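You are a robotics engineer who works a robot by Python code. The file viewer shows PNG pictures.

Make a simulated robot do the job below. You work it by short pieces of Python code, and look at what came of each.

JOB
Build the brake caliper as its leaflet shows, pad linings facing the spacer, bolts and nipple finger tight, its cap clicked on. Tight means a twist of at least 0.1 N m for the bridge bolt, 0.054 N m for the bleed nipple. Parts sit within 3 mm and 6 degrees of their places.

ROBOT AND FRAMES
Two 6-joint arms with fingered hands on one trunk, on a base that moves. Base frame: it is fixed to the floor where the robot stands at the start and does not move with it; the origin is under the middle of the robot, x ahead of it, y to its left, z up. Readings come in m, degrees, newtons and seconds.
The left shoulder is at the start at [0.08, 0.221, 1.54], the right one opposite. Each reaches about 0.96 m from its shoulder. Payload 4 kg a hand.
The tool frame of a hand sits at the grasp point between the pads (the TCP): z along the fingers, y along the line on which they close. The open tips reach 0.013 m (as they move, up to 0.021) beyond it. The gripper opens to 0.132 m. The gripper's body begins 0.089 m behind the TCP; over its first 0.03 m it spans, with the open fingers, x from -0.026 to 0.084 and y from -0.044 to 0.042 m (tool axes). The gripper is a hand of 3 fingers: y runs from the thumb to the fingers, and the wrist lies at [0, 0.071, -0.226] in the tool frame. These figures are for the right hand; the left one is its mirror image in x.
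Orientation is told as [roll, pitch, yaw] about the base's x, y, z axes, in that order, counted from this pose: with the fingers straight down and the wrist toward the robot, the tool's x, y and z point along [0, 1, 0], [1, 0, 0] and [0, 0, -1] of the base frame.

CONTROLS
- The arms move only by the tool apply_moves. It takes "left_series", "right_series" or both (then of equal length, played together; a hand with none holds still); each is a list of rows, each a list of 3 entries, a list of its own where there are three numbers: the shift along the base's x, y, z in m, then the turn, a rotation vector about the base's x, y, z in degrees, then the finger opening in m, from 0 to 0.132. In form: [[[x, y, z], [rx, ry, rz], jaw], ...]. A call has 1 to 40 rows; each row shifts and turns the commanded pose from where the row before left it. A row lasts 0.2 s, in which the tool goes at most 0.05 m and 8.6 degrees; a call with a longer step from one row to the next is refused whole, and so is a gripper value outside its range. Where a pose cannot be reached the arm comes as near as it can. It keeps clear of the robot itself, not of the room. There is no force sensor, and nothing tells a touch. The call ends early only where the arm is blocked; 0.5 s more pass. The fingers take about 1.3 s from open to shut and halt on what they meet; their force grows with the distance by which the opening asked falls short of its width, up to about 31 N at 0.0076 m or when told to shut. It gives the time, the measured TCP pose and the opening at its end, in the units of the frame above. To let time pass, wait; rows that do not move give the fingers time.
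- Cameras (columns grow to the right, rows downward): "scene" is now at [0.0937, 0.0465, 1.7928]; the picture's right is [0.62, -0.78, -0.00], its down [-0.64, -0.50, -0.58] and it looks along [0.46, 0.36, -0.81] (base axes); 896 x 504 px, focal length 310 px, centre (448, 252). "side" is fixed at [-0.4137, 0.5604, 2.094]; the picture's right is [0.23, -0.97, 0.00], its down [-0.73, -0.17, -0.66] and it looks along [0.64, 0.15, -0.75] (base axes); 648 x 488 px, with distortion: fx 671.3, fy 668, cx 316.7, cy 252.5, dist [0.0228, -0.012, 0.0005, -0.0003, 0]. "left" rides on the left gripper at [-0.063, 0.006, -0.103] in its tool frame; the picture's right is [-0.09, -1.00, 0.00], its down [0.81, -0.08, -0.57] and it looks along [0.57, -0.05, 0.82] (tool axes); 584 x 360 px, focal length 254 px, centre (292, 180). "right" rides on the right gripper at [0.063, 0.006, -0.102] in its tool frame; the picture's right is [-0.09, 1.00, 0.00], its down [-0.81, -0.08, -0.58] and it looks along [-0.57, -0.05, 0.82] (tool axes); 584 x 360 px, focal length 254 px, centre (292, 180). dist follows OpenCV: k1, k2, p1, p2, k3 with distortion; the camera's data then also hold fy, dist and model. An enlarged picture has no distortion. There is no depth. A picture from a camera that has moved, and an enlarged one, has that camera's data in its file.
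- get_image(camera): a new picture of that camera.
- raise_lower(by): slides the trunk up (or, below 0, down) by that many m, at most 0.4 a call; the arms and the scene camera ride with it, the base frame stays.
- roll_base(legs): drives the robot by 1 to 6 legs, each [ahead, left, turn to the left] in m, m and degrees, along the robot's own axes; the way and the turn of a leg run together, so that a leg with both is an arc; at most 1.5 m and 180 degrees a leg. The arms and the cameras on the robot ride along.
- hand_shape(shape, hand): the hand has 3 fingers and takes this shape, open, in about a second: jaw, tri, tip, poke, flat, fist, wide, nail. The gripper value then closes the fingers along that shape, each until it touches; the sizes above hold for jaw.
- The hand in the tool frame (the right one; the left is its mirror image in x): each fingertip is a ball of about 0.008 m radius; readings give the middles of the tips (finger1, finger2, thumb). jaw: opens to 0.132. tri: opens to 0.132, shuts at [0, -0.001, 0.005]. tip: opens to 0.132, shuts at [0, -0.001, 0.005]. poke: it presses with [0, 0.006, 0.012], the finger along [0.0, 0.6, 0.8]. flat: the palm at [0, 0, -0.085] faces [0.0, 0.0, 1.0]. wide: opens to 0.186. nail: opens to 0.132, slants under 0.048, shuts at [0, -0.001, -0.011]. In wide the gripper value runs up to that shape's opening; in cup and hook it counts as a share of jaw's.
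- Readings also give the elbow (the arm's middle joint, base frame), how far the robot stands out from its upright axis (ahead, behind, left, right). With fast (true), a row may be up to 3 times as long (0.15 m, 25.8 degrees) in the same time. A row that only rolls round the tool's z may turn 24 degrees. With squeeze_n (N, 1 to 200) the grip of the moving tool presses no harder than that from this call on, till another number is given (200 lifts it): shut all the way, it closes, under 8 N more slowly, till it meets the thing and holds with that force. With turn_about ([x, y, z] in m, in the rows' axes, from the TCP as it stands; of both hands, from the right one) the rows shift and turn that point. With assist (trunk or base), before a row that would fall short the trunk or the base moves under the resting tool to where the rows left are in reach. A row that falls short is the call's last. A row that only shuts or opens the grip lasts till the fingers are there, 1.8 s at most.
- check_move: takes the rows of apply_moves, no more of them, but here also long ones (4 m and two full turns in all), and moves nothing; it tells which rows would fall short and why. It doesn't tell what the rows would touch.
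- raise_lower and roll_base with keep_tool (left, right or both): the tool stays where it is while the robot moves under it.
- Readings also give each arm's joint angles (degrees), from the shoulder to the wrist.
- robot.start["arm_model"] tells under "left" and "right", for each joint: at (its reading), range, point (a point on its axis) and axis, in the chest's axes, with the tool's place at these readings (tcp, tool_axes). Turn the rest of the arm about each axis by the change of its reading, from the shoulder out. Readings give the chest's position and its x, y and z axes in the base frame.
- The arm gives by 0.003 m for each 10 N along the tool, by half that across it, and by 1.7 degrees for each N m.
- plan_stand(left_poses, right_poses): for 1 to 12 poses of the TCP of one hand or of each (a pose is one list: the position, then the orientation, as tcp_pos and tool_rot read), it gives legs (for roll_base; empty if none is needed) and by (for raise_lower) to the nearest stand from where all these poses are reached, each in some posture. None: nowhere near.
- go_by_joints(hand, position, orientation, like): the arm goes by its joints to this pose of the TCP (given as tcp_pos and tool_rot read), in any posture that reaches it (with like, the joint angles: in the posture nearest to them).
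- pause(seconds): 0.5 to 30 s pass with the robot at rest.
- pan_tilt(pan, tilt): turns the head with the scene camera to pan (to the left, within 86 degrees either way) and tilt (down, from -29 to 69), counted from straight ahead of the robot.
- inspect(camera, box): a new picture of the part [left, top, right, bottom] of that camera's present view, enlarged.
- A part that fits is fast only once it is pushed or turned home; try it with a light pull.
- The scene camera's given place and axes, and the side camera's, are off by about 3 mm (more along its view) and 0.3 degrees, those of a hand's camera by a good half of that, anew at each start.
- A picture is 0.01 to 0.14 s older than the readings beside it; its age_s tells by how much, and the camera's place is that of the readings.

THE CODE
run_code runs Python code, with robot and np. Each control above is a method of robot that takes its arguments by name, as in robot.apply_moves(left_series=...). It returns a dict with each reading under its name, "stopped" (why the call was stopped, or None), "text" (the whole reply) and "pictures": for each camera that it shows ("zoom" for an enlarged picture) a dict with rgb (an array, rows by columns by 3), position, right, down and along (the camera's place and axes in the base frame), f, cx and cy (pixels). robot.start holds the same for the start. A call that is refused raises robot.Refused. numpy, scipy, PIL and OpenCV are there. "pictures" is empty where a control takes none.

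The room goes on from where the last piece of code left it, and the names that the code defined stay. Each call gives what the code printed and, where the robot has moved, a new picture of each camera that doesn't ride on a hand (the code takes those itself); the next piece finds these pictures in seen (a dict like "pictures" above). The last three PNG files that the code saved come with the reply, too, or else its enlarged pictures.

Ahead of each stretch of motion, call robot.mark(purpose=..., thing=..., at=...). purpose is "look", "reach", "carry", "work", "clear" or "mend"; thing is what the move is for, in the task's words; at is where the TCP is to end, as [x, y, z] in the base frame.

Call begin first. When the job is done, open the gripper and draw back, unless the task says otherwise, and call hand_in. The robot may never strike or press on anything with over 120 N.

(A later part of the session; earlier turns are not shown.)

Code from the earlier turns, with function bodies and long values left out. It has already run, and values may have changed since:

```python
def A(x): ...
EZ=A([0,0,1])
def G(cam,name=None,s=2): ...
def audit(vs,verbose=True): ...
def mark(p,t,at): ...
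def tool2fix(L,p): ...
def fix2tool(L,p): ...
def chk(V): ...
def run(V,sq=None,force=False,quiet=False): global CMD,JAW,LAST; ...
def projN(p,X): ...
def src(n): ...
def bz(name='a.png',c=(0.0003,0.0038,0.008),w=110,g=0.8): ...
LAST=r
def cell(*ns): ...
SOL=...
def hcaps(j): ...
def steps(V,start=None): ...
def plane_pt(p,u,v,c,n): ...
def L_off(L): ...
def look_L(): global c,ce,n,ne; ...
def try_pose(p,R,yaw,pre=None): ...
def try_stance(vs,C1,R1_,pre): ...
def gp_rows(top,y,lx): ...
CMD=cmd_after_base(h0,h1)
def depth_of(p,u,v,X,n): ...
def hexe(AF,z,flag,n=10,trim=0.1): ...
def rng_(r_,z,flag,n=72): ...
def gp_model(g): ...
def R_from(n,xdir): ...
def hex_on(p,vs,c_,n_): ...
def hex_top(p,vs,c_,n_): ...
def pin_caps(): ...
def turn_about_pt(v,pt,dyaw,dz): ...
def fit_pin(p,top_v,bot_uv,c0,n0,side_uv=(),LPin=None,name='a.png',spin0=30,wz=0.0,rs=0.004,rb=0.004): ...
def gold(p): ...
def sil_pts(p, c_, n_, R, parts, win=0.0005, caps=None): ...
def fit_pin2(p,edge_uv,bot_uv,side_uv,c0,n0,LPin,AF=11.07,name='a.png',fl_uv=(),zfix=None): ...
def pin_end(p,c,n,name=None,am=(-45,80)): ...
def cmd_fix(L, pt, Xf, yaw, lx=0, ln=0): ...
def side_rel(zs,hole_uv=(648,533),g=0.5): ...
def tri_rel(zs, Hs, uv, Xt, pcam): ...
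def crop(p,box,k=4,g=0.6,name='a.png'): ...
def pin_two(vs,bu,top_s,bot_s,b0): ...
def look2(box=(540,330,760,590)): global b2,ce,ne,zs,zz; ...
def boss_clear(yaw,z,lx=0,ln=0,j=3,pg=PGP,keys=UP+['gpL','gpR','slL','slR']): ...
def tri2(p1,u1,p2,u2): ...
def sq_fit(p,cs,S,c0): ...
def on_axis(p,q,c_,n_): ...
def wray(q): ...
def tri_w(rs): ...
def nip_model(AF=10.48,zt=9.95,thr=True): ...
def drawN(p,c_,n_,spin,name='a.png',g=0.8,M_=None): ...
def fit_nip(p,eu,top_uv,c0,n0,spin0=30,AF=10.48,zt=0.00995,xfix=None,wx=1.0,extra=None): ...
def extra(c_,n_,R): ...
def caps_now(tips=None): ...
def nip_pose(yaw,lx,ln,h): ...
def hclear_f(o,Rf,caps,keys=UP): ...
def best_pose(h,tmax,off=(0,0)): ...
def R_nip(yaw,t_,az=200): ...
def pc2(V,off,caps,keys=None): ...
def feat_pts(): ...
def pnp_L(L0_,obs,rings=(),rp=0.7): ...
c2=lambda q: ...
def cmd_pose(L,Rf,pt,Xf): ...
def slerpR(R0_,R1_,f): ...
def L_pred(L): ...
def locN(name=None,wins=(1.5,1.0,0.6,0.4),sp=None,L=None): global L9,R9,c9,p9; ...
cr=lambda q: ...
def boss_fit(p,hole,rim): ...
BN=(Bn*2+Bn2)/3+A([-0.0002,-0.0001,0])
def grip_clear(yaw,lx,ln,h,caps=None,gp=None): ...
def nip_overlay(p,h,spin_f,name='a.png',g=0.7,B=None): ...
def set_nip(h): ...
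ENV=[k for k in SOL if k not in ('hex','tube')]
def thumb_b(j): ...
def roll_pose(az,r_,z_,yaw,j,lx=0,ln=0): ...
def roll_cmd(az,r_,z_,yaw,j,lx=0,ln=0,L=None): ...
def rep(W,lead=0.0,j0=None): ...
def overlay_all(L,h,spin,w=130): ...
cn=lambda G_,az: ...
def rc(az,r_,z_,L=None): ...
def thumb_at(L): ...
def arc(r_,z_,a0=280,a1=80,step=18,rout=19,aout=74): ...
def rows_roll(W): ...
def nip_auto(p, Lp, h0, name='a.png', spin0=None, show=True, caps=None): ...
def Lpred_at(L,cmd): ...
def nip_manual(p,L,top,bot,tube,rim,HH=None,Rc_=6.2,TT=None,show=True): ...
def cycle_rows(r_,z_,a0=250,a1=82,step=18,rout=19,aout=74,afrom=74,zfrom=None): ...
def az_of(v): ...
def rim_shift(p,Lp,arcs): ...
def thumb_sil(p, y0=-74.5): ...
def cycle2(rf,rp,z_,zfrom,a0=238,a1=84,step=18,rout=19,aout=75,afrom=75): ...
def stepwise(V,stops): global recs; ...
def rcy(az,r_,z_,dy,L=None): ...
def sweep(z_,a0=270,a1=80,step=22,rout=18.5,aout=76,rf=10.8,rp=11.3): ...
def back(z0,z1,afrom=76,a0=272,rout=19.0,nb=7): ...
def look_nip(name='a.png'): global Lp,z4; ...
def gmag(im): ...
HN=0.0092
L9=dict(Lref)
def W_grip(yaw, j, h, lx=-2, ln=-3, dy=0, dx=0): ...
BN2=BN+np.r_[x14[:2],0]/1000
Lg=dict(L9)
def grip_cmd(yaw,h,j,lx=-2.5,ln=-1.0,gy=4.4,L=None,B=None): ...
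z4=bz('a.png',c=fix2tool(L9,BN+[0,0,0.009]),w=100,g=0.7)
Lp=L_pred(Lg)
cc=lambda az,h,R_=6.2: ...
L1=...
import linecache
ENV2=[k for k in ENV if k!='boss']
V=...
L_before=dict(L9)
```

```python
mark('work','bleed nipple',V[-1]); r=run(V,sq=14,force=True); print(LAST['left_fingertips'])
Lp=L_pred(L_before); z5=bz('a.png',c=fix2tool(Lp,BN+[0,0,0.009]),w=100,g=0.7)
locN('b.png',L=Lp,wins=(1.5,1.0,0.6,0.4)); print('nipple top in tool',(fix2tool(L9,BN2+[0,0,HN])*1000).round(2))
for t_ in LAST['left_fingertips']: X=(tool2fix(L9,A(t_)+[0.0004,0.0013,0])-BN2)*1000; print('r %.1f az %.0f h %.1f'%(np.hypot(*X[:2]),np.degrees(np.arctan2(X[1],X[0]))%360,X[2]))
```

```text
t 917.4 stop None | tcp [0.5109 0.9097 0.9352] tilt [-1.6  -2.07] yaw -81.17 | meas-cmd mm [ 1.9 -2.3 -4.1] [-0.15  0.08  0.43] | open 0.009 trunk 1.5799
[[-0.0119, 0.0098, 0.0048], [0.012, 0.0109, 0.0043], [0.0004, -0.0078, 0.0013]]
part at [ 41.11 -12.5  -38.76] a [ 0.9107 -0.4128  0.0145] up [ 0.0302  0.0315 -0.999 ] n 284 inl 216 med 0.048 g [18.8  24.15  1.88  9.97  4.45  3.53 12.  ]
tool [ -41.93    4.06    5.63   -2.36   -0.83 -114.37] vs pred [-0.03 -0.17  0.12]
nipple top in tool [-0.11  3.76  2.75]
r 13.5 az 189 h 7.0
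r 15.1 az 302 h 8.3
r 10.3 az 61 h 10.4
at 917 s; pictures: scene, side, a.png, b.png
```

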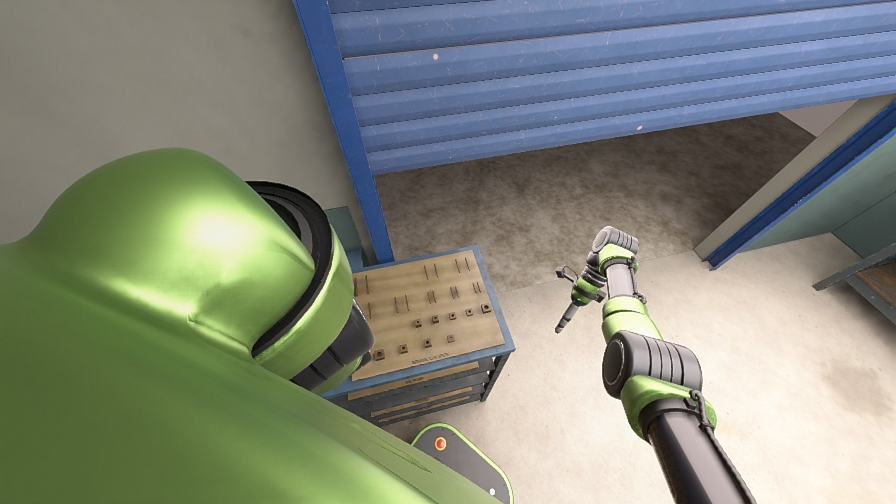

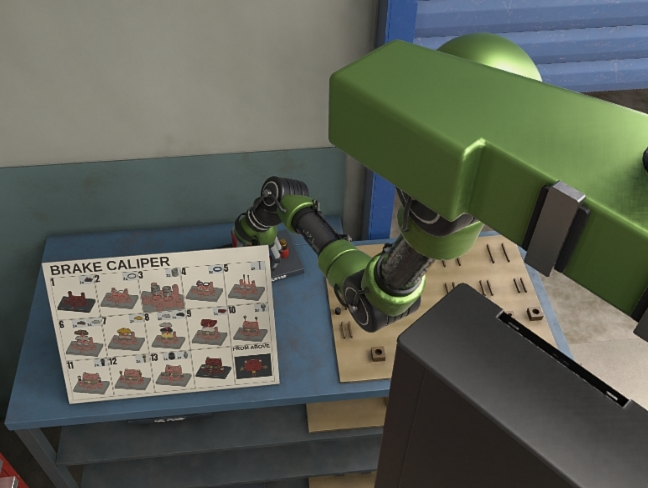

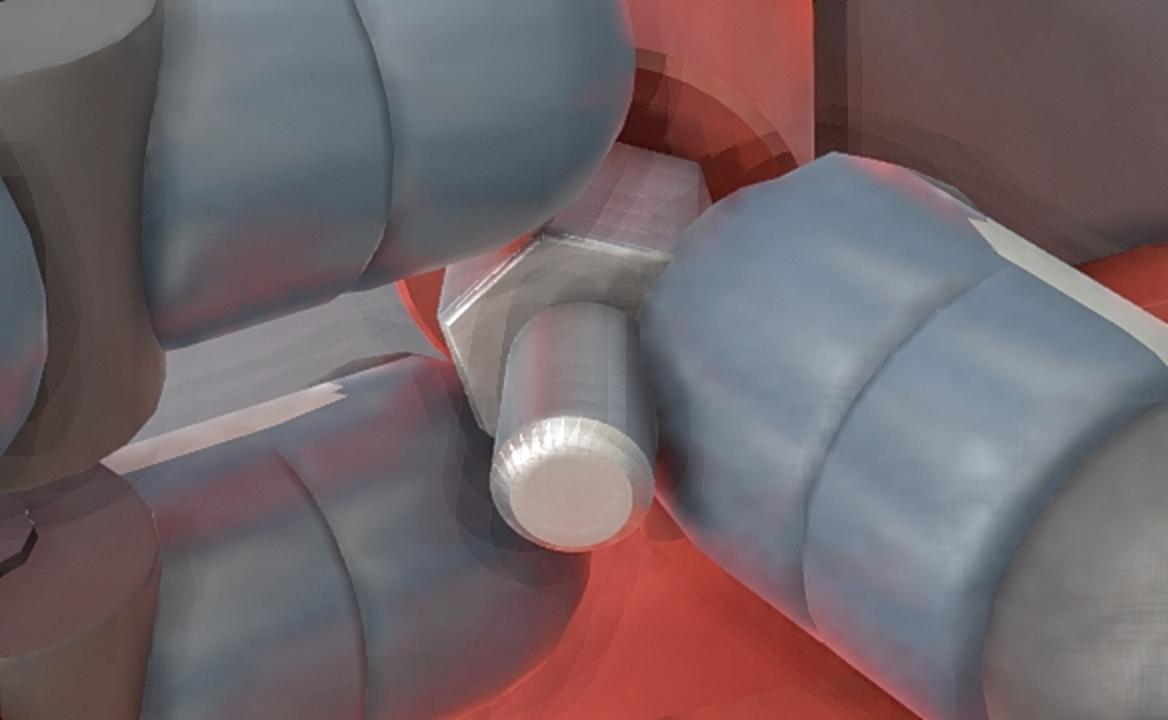

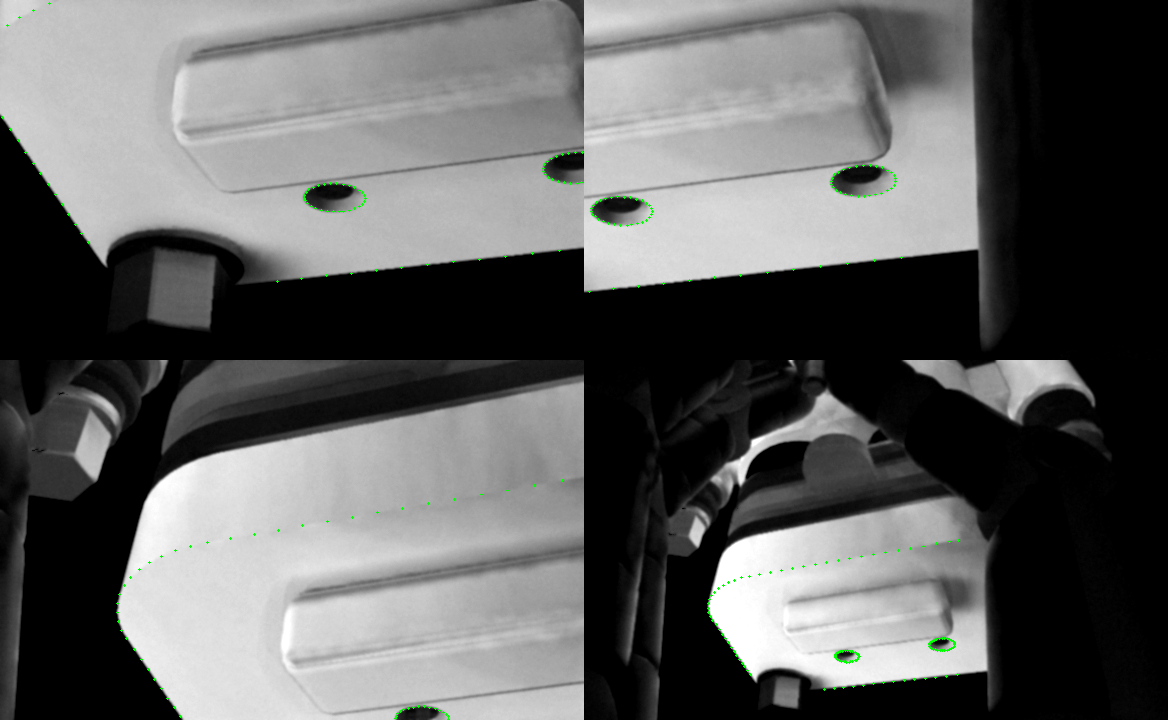

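```python
x15=nip_manual(z5,L9,[(545,235),(440,322)],[(700,162)],(572,497),[(640,67),(700,84),(750,116),(790,163),(397,285)])
ne_=L9['R'].T@EZ
def ang_edge(p,L,a,b,h):
    P=[(tool2fix(L,plane_pt(p,*q,fix2tool(L,BN+[0,0,h/1000]),L['R'].T@EZ))-BN2)*1000 for q in (a,b)]; d=P[1]-P[0]
    return round((np.degrees(np.arctan2(d[1],d[0]))+90)%60,1), np.hypot(*d[:2]).round(2)
print(ang_edge(z5,L9,(545,235),(440,322),9),ang_edge(z5,L9,(545,235),(672,257),9),ang_edge(z5,L9,(440,322),(478,416),9),ang_edge(z5,L9,(620,143),(700,162),0.8))
print(ang_edge(z4,L_before,(586,187),(463,254),9),ang_edge(z4,L_before,(463,254),(482,384),9))
```

```text
off [-0.29  0.13] h 9.86 spin 25.7 hexH 9.10 tube 9.70 rms 0.33
(np.float64(24.3), np.float64(6.14)) (np.float64(30.7), np.float64(5.22)) (np.float64(27.7), np.float64(4.83)) (np.float64(26.9), np.float64(3.53))
(np.float64(27.9), np.float64(6.08)) (np.float64(30.2), np.float64(6.37))
at 917 s; pictures: none, as the robot has not moved
```

```python
Lg=dict(L9); L_before=dict(L9); z_before=z5
seq=[(-82,8.0,15,-1.7,-2),(-78,8.4,15,-2,-1.8),(-72,8.8,15,-2.2,-1.4),(-67,8.8,14,-2.5,-1),(-65,8.4,11,-2.5,-1),(-65,8.0,5,-2.5,-1),(-65,8.0,0,-2.5,-1)]
for y,h,j,lx,ln in seq:
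    o,Rf=roll_pose(*W_grip(y,j,h,lx=lx,ln=ln,dy=-0.8)); cl=hclear_f(o,Rf,hcaps(j),ENV2); k=min(cl,key=cl.get); c2_=hclear_f(o,Rf,hcaps(j),['hex','tube','boss']); 
    print(y,j,round(float(cl[k]),1),k,{kk:round(float(v),1) for kk,v in c2_.items() if kk[0] in('f1','f2','t')})
V=np.array([grip_cmd(y,h,j/1000,lx=lx,ln=ln,gy=3.9) for y,h,j,lx,ln in seq]); print(((V[:,:3]-CMD[:3])*1000).round(1),V[:,3:].round(3),CMD)
```

```text
-82 15 2.0 ('tp', 'bridge') {('f1', 'boss'): 1.4, ('f1', 'hex'): 2.9, ('f1', 'tube'): 5.6, ('f2', 'boss'): 2.3, ('f2', 'hex'): 2.9, ('f2', 'tube'): 5.6, ('t', 'boss'): 3.5, ('t', 'hex'): 3.8, ('t', 'tube'): 6.5}
-78 15 3.8 ('t', 'body') {('f1', 'boss'): 1.7, ('f1', 'hex'): 2.9, ('f1', 'tube'): 5.6, ('f2', 'boss'): 2.7, ('f2', 'hex'): 2.9, ('f2', 'tube'): 5.6, ('t', 'boss'): 3.6, ('t', 'hex'): 3.8, ('t', 'tube'): 6.5}
-72 15 2.5 ('f2', 'body') {('f1', 'boss'): 2.1, ('f1', 'hex'): 2.9, ('f1', 'tube'): 5.6, ('f2', 'boss'): 3.0, ('f2', 'hex'): 2.9, ('f2', 'tube'): 5.6, ('t', 'boss'): 3.8, ('t', 'hex'): 3.8, ('t', 'tube'): 6.5}
-67 14 1.0 ('f2', 'body') {('f1', 'boss'): 2.0, ('f1', 'hex'): 2.5, ('f1', 'tube'): 5.2, ('f2', 'boss'): 2.8, ('f2', 'hex'): 2.5, ('f2', 'tube'): 5.2, ('t', 'boss'): 3.3, ('t', 'hex'): 3.3, ('t', 'tube'): 6.0}
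-65 11 0.3 ('f2', 'body') {('f1', 'boss'): 1.0, ('f1', 'hex'): 1.5, ('f1', 'tube'): 4.2, ('f2', 'boss'): 1.8, ('f2', 'hex'): 1.5, ('f2', 'tube'): 4.2, ('t', 'boss'): 2.0, ('t', 'hex'): 1.8, ('t', 'tube'): 4.5}
-65 5 -0.1 ('f2', 'body') {('f1', 'boss'): -0.5, ('f1', 'hex'): -0.3, ('f1', 'tube'): 2.4, ('f2', 'boss'): 0.4, ('f2', 'hex'): -0.3, ('f2', 'tube'): 2.4, ('t', 'boss'): -0.1, ('t', 'hex'): -1.2, ('t', 'tube'): 1.5}
-65 0 -0.4 ('f2', 'body') {('f1', 'boss'): -1.1, ('f1', 'hex'): -1.5, ('f1', 'tube'): 1.2, ('f2', 'boss'): -0.3, ('f2', 'hex'): -1.5, ('f2', 'tube'): 1.2, ('t', 'boss'): -1.1, ('t', 'hex'): -3.7, ('t', 'tube'): -1.0}
[[-0.2  0.2  0.6]
 [-0.5  0.1  0.9]
 [-0.8  0.   1.3]
 [-1.2 -0.1  1.3]
 [-1.3 -0.1  0.9]
 [-1.3 -0.1  0.5]
 [-1.3 -0.1  0.5]] [[ -1.313  -2.395 -81.759   0.015]
 [ -1.478  -2.348 -77.76    0.015]
 [ -1.538  -2.171 -71.755   0.015]
 [ -1.776  -2.046 -66.75    0.014]
 [ -1.703  -2.106 -64.75    0.011]
 [ -1.703  -2.106 -64.75    0.005]
 [ -1.703  -2.106 -64.75    0.   ]] [  0.509    0.912    0.9393  -1.4519  -2.1504 -81.5966]
at 917 s; pictures: none, as the robot has not moved
```

```python
print(chk(V),audit(V))
V[0,:6]=CMD
mark('work','bleed nipple',V[-1]); r=run(V,sq=200,force=True); print(LAST['left_fingertips'])
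Lp=L_pred(Lg); locN(L=Lp,wins=(1.5,1.0,0.6,0.4)); print('nipple top in tool',(fix2tool(L9,BN2+[0,0,HN])*1000).round(2)); z6=bz('a.png',c=fix2tool(L9,BN+[0,0,0.009]),w=100,g=0.7)
for t_ in LAST['left_fingertips']: X=(tool2fix(L9,A(t_)+[0.0004,0.0013,0])-BN2)*1000; print('r %.1f az %.0f h %.1f'%(np.hypot(*X[:2]),np.degrees(np.arctan2(X[1],X[0]))%360,X[2]))
```

```text
ok {'joint': (31.02, 0), 'elbow': (70.792, 6), 'leaf': (0.031, 0), 'camleaf': (0.072, 2), 'post': (0.156, 4), 'wall': (0.124, 4)}
t 920.6 stop None | tcp [0.5101 0.9145 0.9351] tilt [-1.61 -2.21] yaw -64.47 | meas-cmd mm [ 2.4  2.6 -4.7] [ 0.1  -0.1   0.28] | open 0.0038 trunk 1.5784
[[-0.0117, -0.0051, -0.0027], [0.0121, 0.0003, 0.0001], [-0.0001, -0.0011, -0.0016]]
part at [ 43.82   0.88 -38.2 ] a [ 0.9917 -0.128   0.0114] up [ 0.0172  0.0439 -0.9989] n 131 inl 49 med 0.158 g [18.8  24.15  1.88  9.97  4.45  3.53 12.  ]
tool [-42.8    4.8    6.25  -2.62  -0.65 -97.34] vs pred [0.28 0.17 0.12]
nipple top in tool [-0.25  4.15  3.43]
r 13.8 az 136 h 14.8
r 13.0 az 5 h 12.6
r 4.2 az 76 h 14.1
at 921 s; pictures: scene, side, a.png
```

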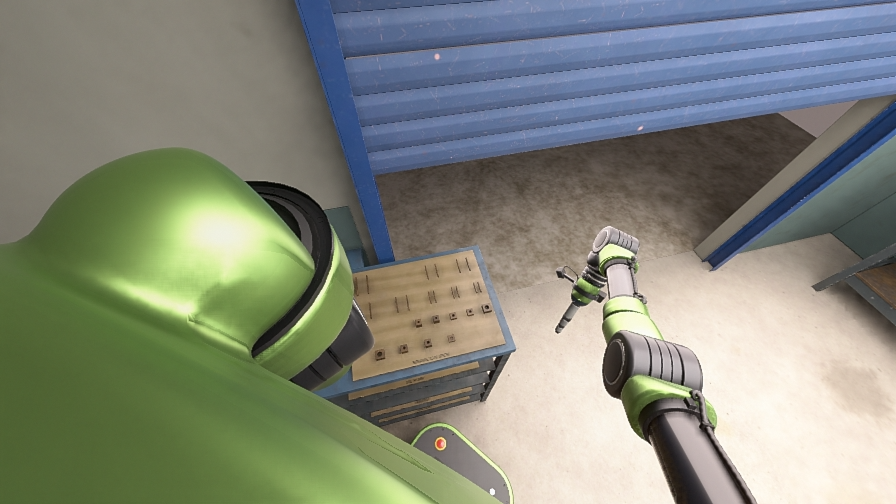

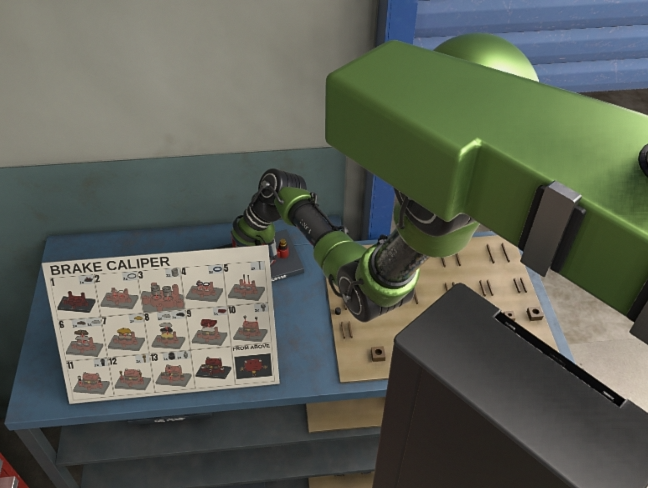

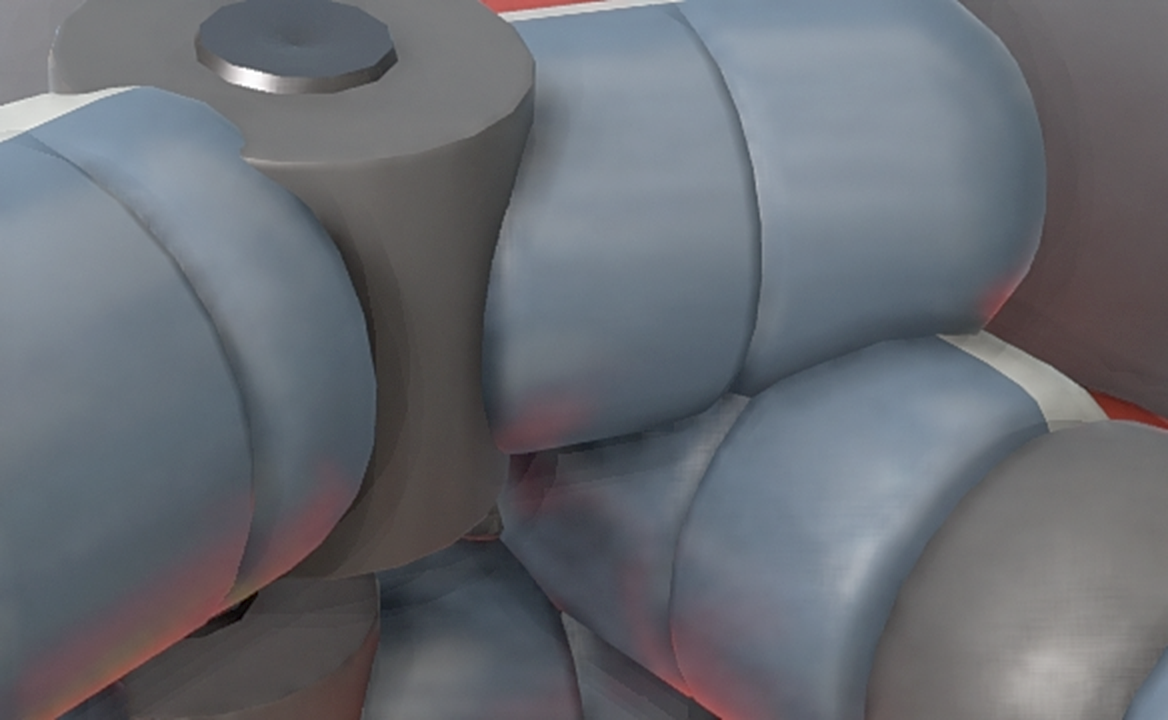

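```python
print(LAST['text'])
p=G('left','a.png'); z7=bz('b.png',c=fix2tool(L9,BN+[0,0,0.009]),w=220,g=0.7)
z8=bz('c.png',c=fix2tool(L9,BN+[0,0,0.012]),w=60,g=0.5)
```

```text
time: 920.6
left_tcp_pos: [0.5101, 0.9145, 0.9351]
left_tool_rot: [1.3, -2.4, -64.5]
left_opening: 0.0038
left_shape: tri
left_fingertips: [[-0.0117, -0.0051, -0.0027], [0.0121, 0.0003, 0.0001], [-0.0001, -0.0011, -0.0016]]
left_joint angles: [75.5, 15.2, 0.0, 71.0, -36.7, -75.5, -100.4]
left_elbow: [0.2783, 0.6239, 1.2252]
right_tcp_pos: [0.5019, 0.07, 1.0257]
right_tool_rot: [-0.1, 0.0, -32.9]
right_opening: 0.1318
right_shape: jaw
right_fingertips: [[0.0123, 0.0743, 0.0048], [-0.0126, 0.0739, 0.0047], [0.0, -0.0755, 0.0044]]
right_joint angles: [-20.8, 48.7, 0.0, 29.5, 14.7, -115.6, 22.6]
right_elbow: [0.2414, 0.099, 1.3605]
left joints allow a turn about the tool's z of: [60.0, -290.0]
trunk travel left (down, up): [-0.831, 0.009]
robot x, y, heading: [-0.0055, 0.3951, -33.1]
stands out: [0.738, 0.29, 0.76, 0.309]
chest position: [-0.0044, 0.3948, 1.5784]
chest axes: [[0.8396, -0.5432, -0.0012], [0.5432, 0.8396, -0.0027], [0.0025, 0.0016, 1.0]]
head pan, tilt: [38.4, 54.2]
at 921 s; pictures: a.png, b.png, c.png
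```

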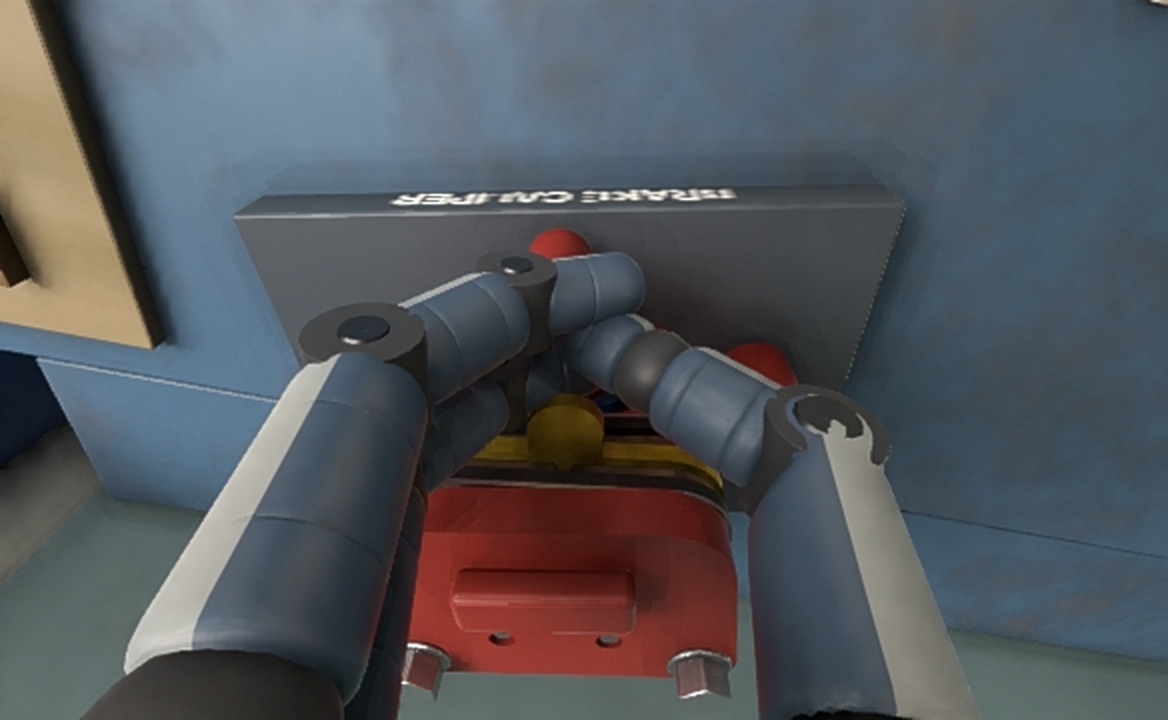

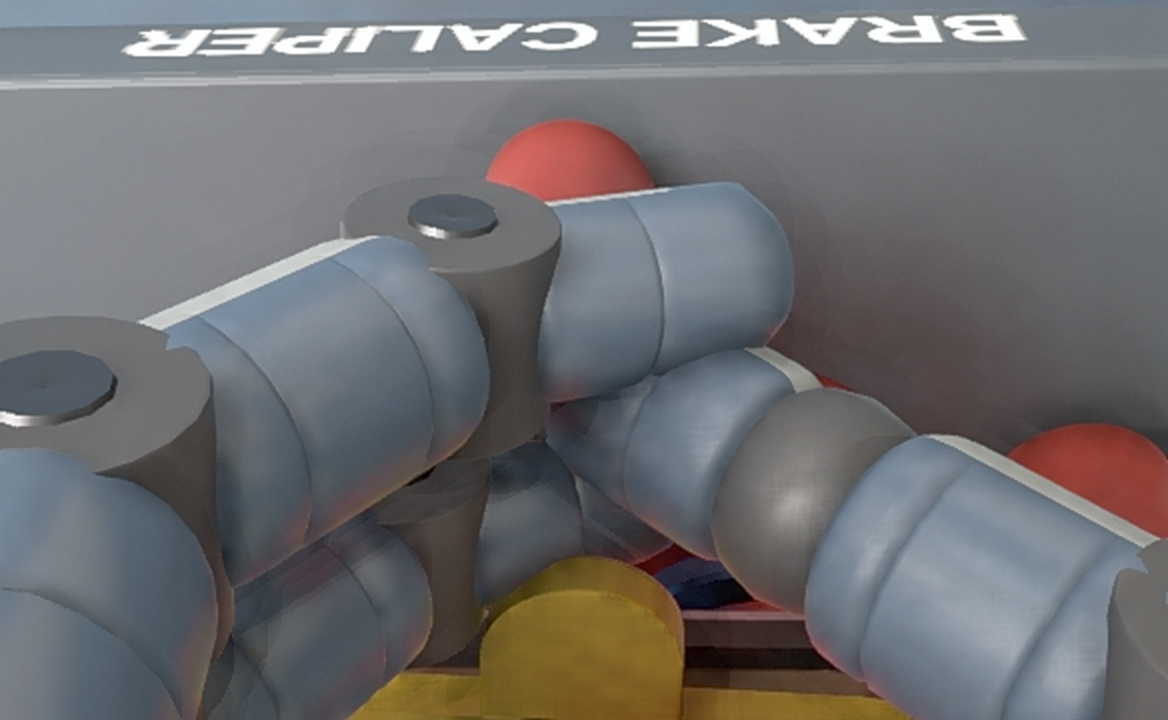

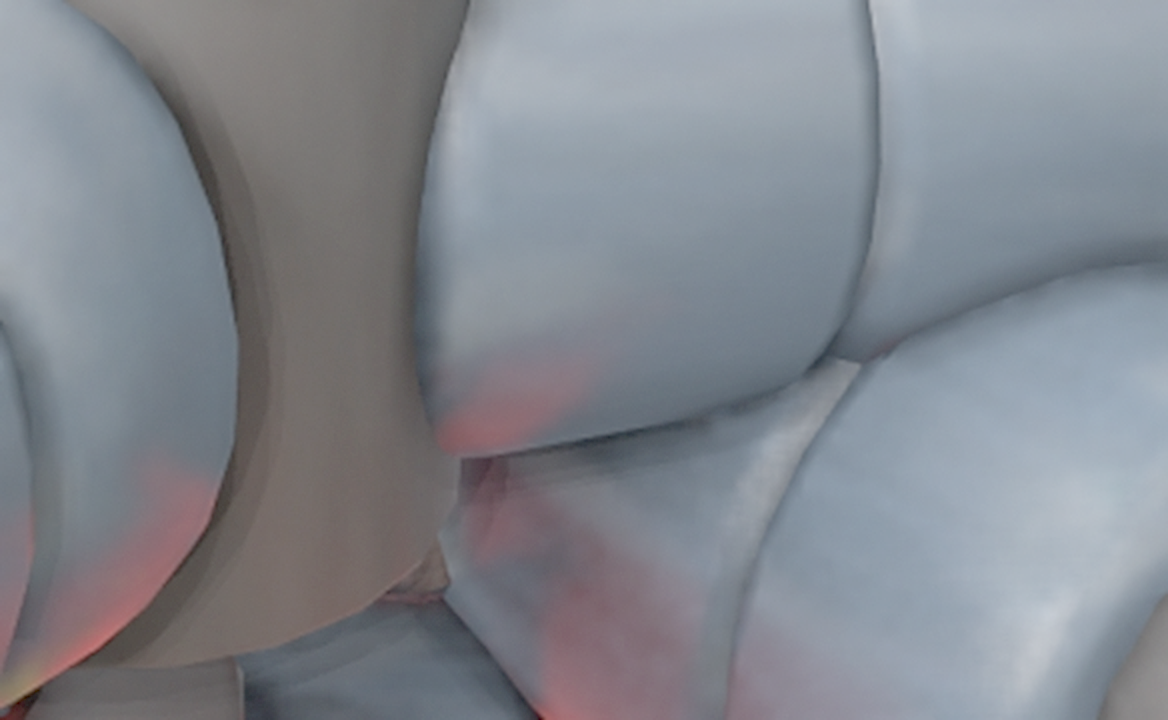

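```python
V=np.array([np.r_[CMD,0.015]])
mark('mend','bleed nipple',V[-1]); r=run(V,sq=14,force=True); print(LAST['left_fingertips'],LAST['chest position'])
Lp=L_pred(Lg); locN('b.png',L=Lp,wins=(1.5,1.0,0.6,0.4)); print('nipple top in tool',(fix2tool(L9,BN2+[0,0,HN])*1000).round(2)); z6=bz('a.png',c=fix2tool(L9,BN+[0,0,0.009]),w=100,g=0.7)
for t_ in LAST['left_fingertips']: X=(tool2fix(L9,A(t_)+[0.0004,0.0013,0])-BN2)*1000; print('r %.1f az %.0f h %.1f'%(np.hypot(*X[:2]),np.degrees(np.arctan2(X[1],X[0]))%360,X[2]))
```

```text
t 922.1 stop None | tcp [0.5107 0.9099 0.9355] tilt [-1.56 -2.3 ] yaw -64.47 | meas-cmd mm [ 3.  -2.  -4.3] [ 0.14 -0.19  0.28] | open 0.015 trunk 1.5792
[[-0.0117, 0.016, 0.0055], [0.0121, 0.0159, 0.0061], [-0.0005, -0.017, 0.0041]] [-0.0044, 0.3922, 1.5792]
part at [ 44.44   0.7  -37.32] a [ 0.9921 -0.1243  0.0167] up [ 0.0214  0.0366 -0.9991] n 223 inl 149 med 0.065 g [18.8  24.15  1.88  9.97  4.45  3.53 12.  ]
tool [-43.28   4.83   6.94  -2.23  -0.96 -97.12] vs pred [-0.19  0.2   0.81]
nipple top in tool [0.18 4.12 4.1 ]
r 17.5 az 222 h 8.0
r 18.0 az 306 h 7.9
r 19.8 az 84 h 8.5
at 922 s; pictures: scene, side, b.png, a.png
```

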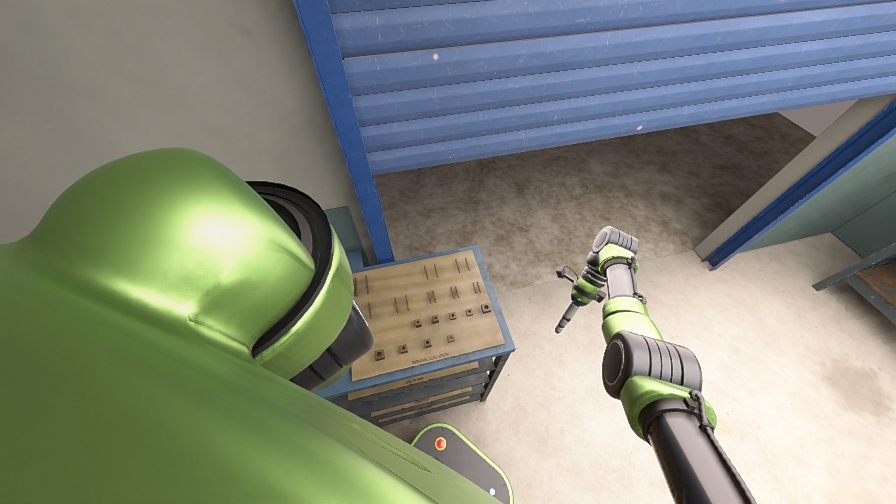

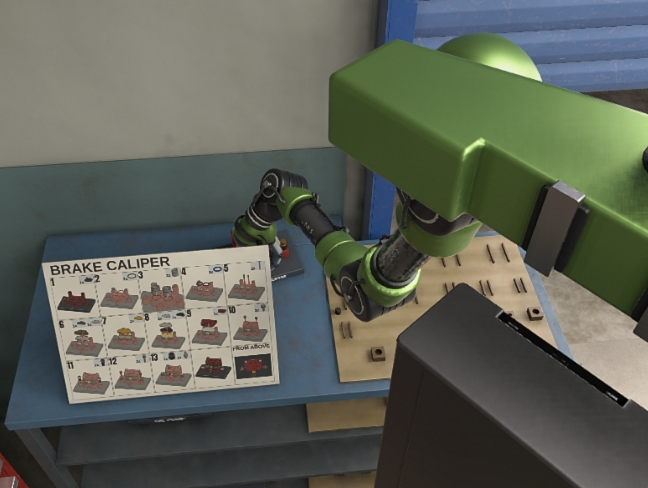

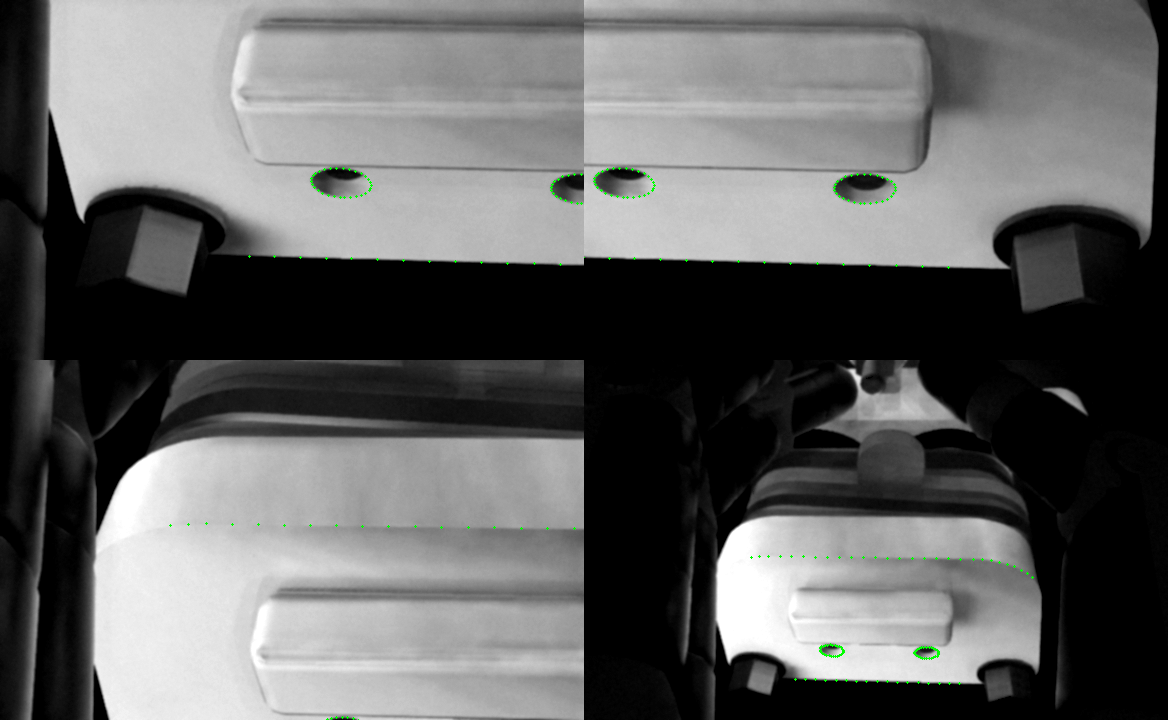

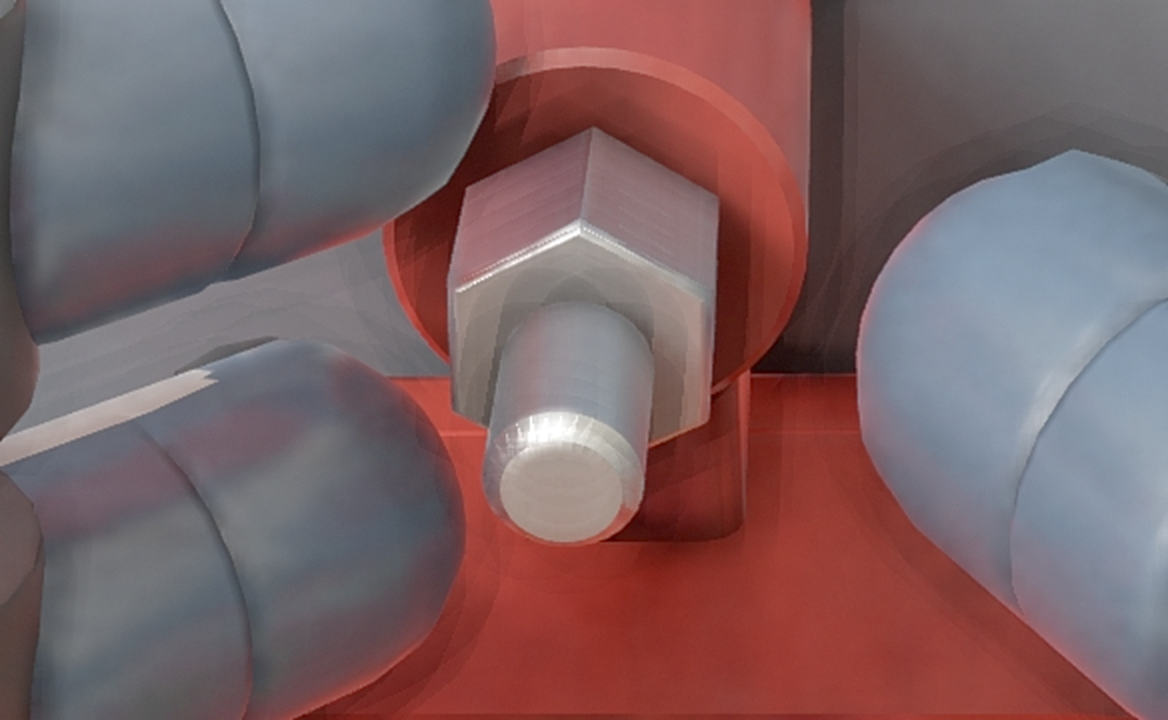

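```python
x16=nip_manual(z6,L9,[(581,226),(712,293),(708,422),(452,411),(452,291)],[(593,127),(718,200),(466,187)],(560,492),[(384,245),(440,115),(520,58),(600,45),(700,72),(770,132),(808,235),(775,350),(410,320)])
print(ang_edge(z6,L9,(581,226),(712,293),9),ang_edge(z6,L9,(581,226),(452,291),9),ang_edge(z6,L9,(712,293),(708,422),9),ang_edge(z6,L9,(452,291),(452,411),9))
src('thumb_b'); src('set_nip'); print(SOL.keys())
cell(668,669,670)
```

```text
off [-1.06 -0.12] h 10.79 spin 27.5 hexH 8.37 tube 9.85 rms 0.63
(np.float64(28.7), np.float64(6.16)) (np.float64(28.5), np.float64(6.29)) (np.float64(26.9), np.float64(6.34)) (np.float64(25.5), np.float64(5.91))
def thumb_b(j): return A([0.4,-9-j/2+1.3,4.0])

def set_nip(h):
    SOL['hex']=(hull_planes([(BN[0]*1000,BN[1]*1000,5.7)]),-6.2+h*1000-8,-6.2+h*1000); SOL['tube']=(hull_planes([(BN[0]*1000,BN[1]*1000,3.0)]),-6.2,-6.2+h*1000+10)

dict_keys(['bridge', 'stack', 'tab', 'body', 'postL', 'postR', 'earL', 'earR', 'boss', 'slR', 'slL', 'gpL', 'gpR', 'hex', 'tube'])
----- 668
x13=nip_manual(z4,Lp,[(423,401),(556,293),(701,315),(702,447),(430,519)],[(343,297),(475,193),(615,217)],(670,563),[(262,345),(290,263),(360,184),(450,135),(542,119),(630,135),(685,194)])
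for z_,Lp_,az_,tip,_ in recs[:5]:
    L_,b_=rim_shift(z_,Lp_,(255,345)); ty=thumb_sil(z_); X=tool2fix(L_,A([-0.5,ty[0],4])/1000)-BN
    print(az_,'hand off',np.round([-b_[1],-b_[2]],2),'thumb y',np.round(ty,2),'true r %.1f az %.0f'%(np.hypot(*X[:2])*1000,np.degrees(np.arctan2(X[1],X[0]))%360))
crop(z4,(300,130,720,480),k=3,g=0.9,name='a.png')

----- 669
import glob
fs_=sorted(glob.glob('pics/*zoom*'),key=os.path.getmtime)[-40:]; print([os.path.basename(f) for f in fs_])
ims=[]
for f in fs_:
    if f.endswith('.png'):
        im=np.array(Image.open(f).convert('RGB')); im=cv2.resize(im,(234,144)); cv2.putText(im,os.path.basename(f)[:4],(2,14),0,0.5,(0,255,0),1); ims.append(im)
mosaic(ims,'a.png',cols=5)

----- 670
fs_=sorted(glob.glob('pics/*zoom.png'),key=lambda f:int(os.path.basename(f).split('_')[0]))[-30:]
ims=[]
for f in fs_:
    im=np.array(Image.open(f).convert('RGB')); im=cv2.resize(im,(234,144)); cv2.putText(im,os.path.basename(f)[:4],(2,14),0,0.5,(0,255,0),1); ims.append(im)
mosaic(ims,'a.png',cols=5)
at 922 s; pictures: none, as the robot has not moved
```

```python
sp=27.4
obs=[(z6,(581,226),cc(150+sp,9.0),1),(z6,(712,293),cc(90+sp,9.0),1),(z6,(708,422),cc(30+sp,9.0),1),(z6,(452,411),cc(270+sp,9.0),1),(z6,(452,291),cc(210+sp,9.0),1),(z6,(593,127),cc(150+sp,0.7),1),(z6,(718,200),cc(90+sp,0.7),1),(z6,(466,187),cc(210+sp,0.7),1),(z6,(560,492),BN2+[0,0,0.0193],1)]
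L1=pnp_L(L_pred(Lg),obs,[(z6,[(384,245),(440,115),(520,58),(600,45),(700,72),(770,132),(808,235),(775,350),(410,320)],BN2,0.0089,1)],rp=0.15)
print((L1['p']*1000).round(2),(L9['p']*1000).round(2),(L_pred(Lg)['p']*1000).round(2)); print('nipple top in tool',(fix2tool(L1,BN2+[0,0,HN])*1000).round(2))
for t_ in LAST['left_fingertips']: X=(tool2fix(L1,A(t_)+[0.0004,0.0013,0])-BN2)*1000; print('r %.1f az %.0f h %.1f'%(np.hypot(*X[:2]),np.degrees(np.arctan2(X[1],X[0]))%360,X[2]))
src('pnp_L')
```

```text
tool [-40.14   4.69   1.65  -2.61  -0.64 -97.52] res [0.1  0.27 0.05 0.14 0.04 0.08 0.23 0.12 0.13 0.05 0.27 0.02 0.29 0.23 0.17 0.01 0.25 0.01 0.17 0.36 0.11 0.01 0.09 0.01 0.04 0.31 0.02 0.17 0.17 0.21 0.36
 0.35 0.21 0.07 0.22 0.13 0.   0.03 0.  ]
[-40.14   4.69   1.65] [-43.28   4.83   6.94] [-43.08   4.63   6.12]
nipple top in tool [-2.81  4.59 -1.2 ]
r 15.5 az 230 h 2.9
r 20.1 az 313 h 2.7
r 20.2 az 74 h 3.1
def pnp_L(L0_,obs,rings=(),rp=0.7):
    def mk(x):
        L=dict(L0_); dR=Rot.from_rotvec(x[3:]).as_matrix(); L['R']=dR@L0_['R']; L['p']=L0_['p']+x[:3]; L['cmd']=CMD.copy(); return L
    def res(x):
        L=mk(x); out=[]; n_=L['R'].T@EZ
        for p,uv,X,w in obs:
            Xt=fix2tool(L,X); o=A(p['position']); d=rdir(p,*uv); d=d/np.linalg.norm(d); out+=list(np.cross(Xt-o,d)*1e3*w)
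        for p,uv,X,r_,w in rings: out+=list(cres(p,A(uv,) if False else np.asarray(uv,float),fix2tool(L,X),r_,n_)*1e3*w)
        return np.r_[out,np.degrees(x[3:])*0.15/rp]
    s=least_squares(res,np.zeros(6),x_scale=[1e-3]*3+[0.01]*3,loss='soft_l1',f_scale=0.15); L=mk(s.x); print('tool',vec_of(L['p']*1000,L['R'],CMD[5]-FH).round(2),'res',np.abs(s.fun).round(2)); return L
at 922 s; pictures: none, as the robot has not moved
```

```python
L1=pnp_L(L_pred(Lg),obs,[(z6,[(384,245),(440,115),(520,58),(600,45),(700,72),(770,132),(808,235),(775,350),(410,320)],BN2+[0,0,-0.0006],0.0094,1)],rp=0.15)
L1=pnp_L(L_pred(Lg),obs,[(z6,[(393,245),(520,78),(600,66),(700,93),(760,145),(793,240)],BN2,0.0089,1)],rp=0.15)
L1=pnp_L(L_pred(Lg),obs,[],rp=0.15)
# position along the view ray held to the prediction
Lp=L_pred(Lg)
for nm,L in (('pred',Lp),('bridge',L9)):
    uv=projN(z6,np.array([fix2tool(L,o_[2]) for o_ in obs])); print(nm,(np.array([o_[1] for o_ in obs])-uv).mean(0).round(1)/24)
```

```text
tool [-42.47   5.13   5.51  -2.6   -0.64 -97.49] res [0.1  0.09 0.05 0.03 0.06 0.02 0.04 0.02 0.02 0.1  0.15 0.07 0.13 0.16 0.08 0.01 0.08 0.   0.   0.12 0.01 0.15 0.13 0.08 0.04 0.09 0.02 0.05 0.42 0.07 0.08
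 0.08 0.02 0.08 0.17 0.08 0.   0.03 0.03]
tool [-42.81   5.22   6.12  -2.59  -0.67 -97.48] res [0.11 0.08 0.06 0.08 0.06 0.05 0.   0.01 0.   0.11 0.12 0.07 0.12 0.17 0.07 0.01 0.11 0.01 0.05 0.1  0.02 0.16 0.14 0.09 0.03 0.04 0.02 0.07 0.14 0.05 0.06
 0.03 0.15 0.02 0.   0.04]
tool [-42.54   5.16   5.69  -2.61  -0.67 -97.49] res [0.1  0.11 0.05 0.05 0.03 0.03 0.03 0.01 0.02 0.1  0.12 0.06 0.13 0.19 0.08 0.   0.06 0.   0.02 0.14 0.   0.15 0.11 0.08 0.03 0.05 0.02 0.   0.01 0.03]
pred [-0.5833 -0.2417]
bridge [-0.4292  0.0333]
at 922 s; pictures: none, as the robot has not moved
```

```python
Lg=dict(L1); Lg['p']=A([-42.7,5.15,5.9])/1000; L9=dict(Lg)
seq=[(-65,7.7,9,-2.5,-1),(-65,7.5,4,-2.5,-1),(-65,7.5,0,-2.5,-1)]
V=np.array([grip_cmd(y,h,j/1000,lx=lx,ln=ln,gy=4.2) for y,h,j,lx,ln in seq]); print(((V[:,:3]-CMD[:3])*1000).round(1),chk(V))
mark('work','bleed nipple',V[-1]); r=run(V,sq=17,force=True); print(LAST['left_fingertips'])
Lp=L_pred(Lg); locN(L=Lp,wins=(1.5,1.0,0.6,0.4)); print('nipple top in tool',(fix2tool(L9,BN2+[0,0,HN])*1000).round(2)); z7=bz('a.png',c=fix2tool(L9,BN+[0,0,0.009]),w=100,g=0.7)
for t_ in LAST['left_fingertips']: X=(tool2fix(L9,A(t_)+[0.0004,0.0013,0])-BN2)*1000; print('r %.1f az %.0f h %.1f'%(np.hypot(*X[:2]),np.degrees(np.arctan2(X[1],X[0]))%360,X[2]))
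```

```text
[[-0.2 -0.4 -0.1]
 [-0.2 -0.4 -0.3]
 [-0.2 -0.4 -0.3]] ok
t 923.9 stop None | tcp [0.5106 0.9108 0.9357] tilt [-1.83 -2.2 ] yaw -64.47 | meas-cmd mm [ 3.1 -0.7 -3.9] [-0.12 -0.1   0.31] | open 0.0075 trunk 1.5792
[[-0.0114, 0.0096, 0.0038], [0.0122, 0.0111, 0.0056], [0.0002, -0.004, 0.0]]
part at [ 45.22   0.36 -38.11] a [ 0.9909 -0.1336  0.0143] up [ 0.0203  0.0434 -0.9989] n 210 inl 143 med 0.076 g [18.8  24.15  1.88  9.97  4.45  3.53 12.  ]
tool [-44.11   4.72   6.2   -2.62  -0.82 -97.66] vs pred [-1.07 -0.21  0.59]
nipple top in tool [1.05 3.9  3.39]
r 13.9 az 203 h 8.9
r 14.4 az 316 h 7.6
r 6.8 az 87 h 12.3
at 924 s; pictures: scene, side, a.png
```

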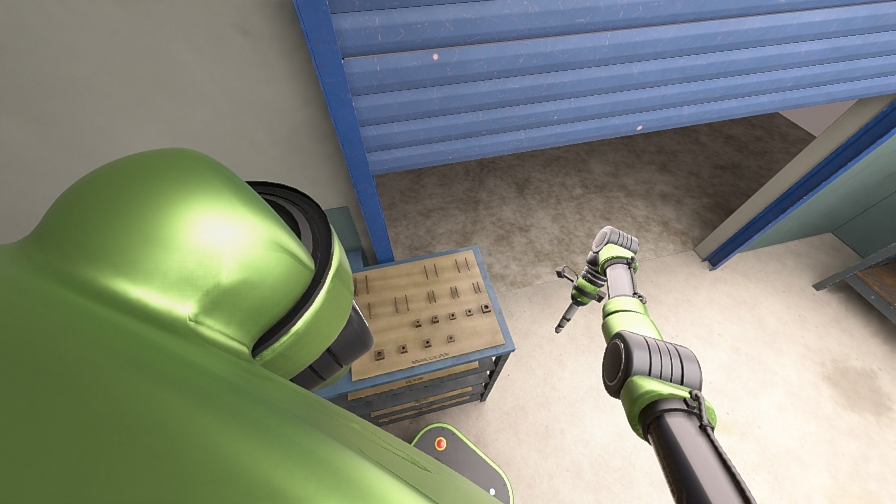

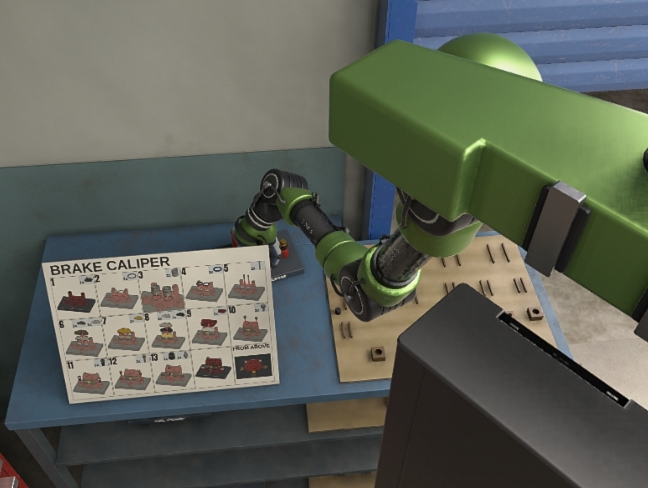

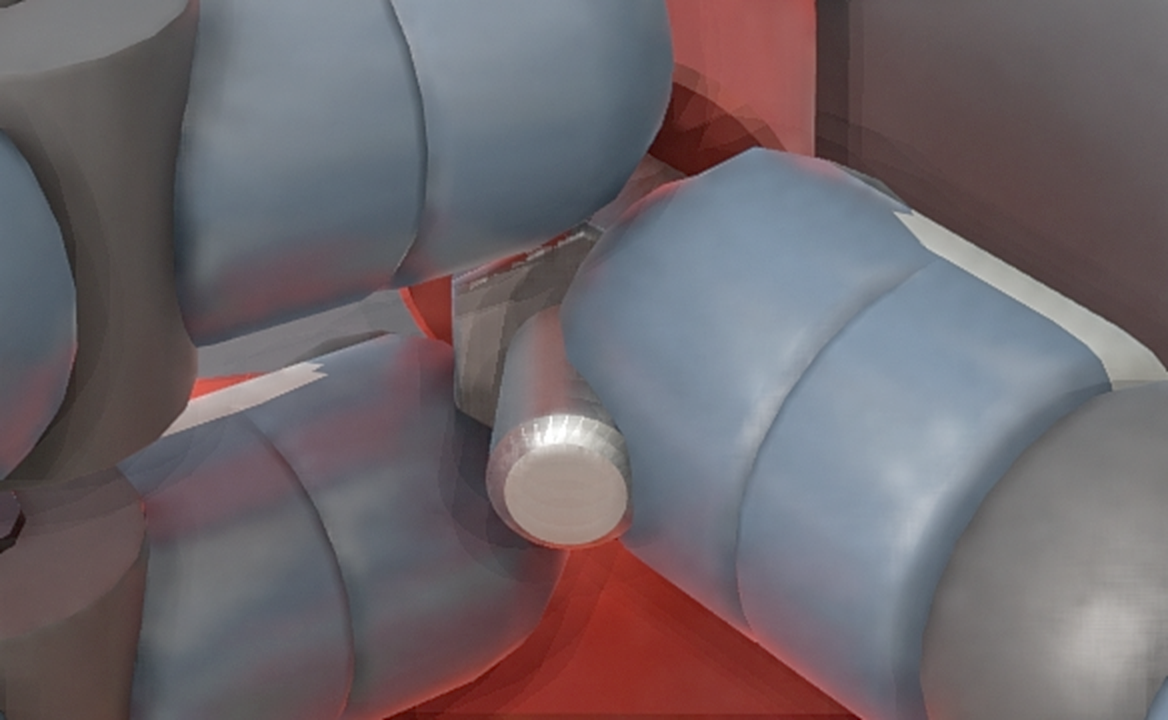

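```python
V=np.array([grip_cmd(y,7.5,0.0,lx=lx,ln=ln,gy=4.2) for y,lx,ln in ((-69,-2.4,-1.2),(-76,-2.1,-1.7),(-82,-1.7,-2.2))]); print(chk(V),steps(V))
mark('work','bleed nipple',V[-1]); r=run(V,sq=17,force=True); print(LAST['left_fingertips'])
Lp=L_pred(Lg); locN(L=Lp,wins=(1.5,1.0,0.6,0.4)); print('nipple top in tool',(fix2tool(L9,BN2+[0,0,HN])*1000).round(2)); z8=bz('a.png',c=fix2tool(L9,BN+[0,0,0.009]),w=100,g=0.7)
for t_ in LAST['left_fingertips']: X=(tool2fix(L9,A(t_)+[0.0004,0.0013,0])-BN2)*1000; print('r %.1f az %.0f h %.1f'%(np.hypot(*X[:2]),np.degrees(np.arctan2(X[1],X[0]))%360,X[2]))
```

```text
ok (np.float64(0.0005), np.float64(7.02))
t 925.1 stop None | tcp [0.5115 0.913  0.9387] tilt [-1.11 -2.69] yaw -81.47 | meas-cmd mm [ 2.8  1.2 -0.9] [ 0.18 -0.11  0.33] | open 0.0033 trunk 1.5798
[[-0.0123, 0.0026, 0.0017], [0.0115, 0.0002, 0.001], [-0.0003, -0.0027, -0.0008]]
part at [ 40.38 -12.06 -38.5 ] a [ 0.9094 -0.4153  0.0226] up [ 0.0386  0.0301 -0.9988] n 154 inl 60 med 0.17 g [18.8  24.15  1.88  9.97  4.45  3.53 12.  ]
tool [ -40.76    4.19    5.55   -2.49   -1.3  -114.52] vs pred [ 1.14 -0.39 -0.12]
nipple top in tool [-1.13  4.37  2.64]
r 10.8 az 153 h 9.7
r 13.3 az 348 h 11.3
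r 6.0 az 55 h 12.5
at 925 s; pictures: scene, side, a.png
```

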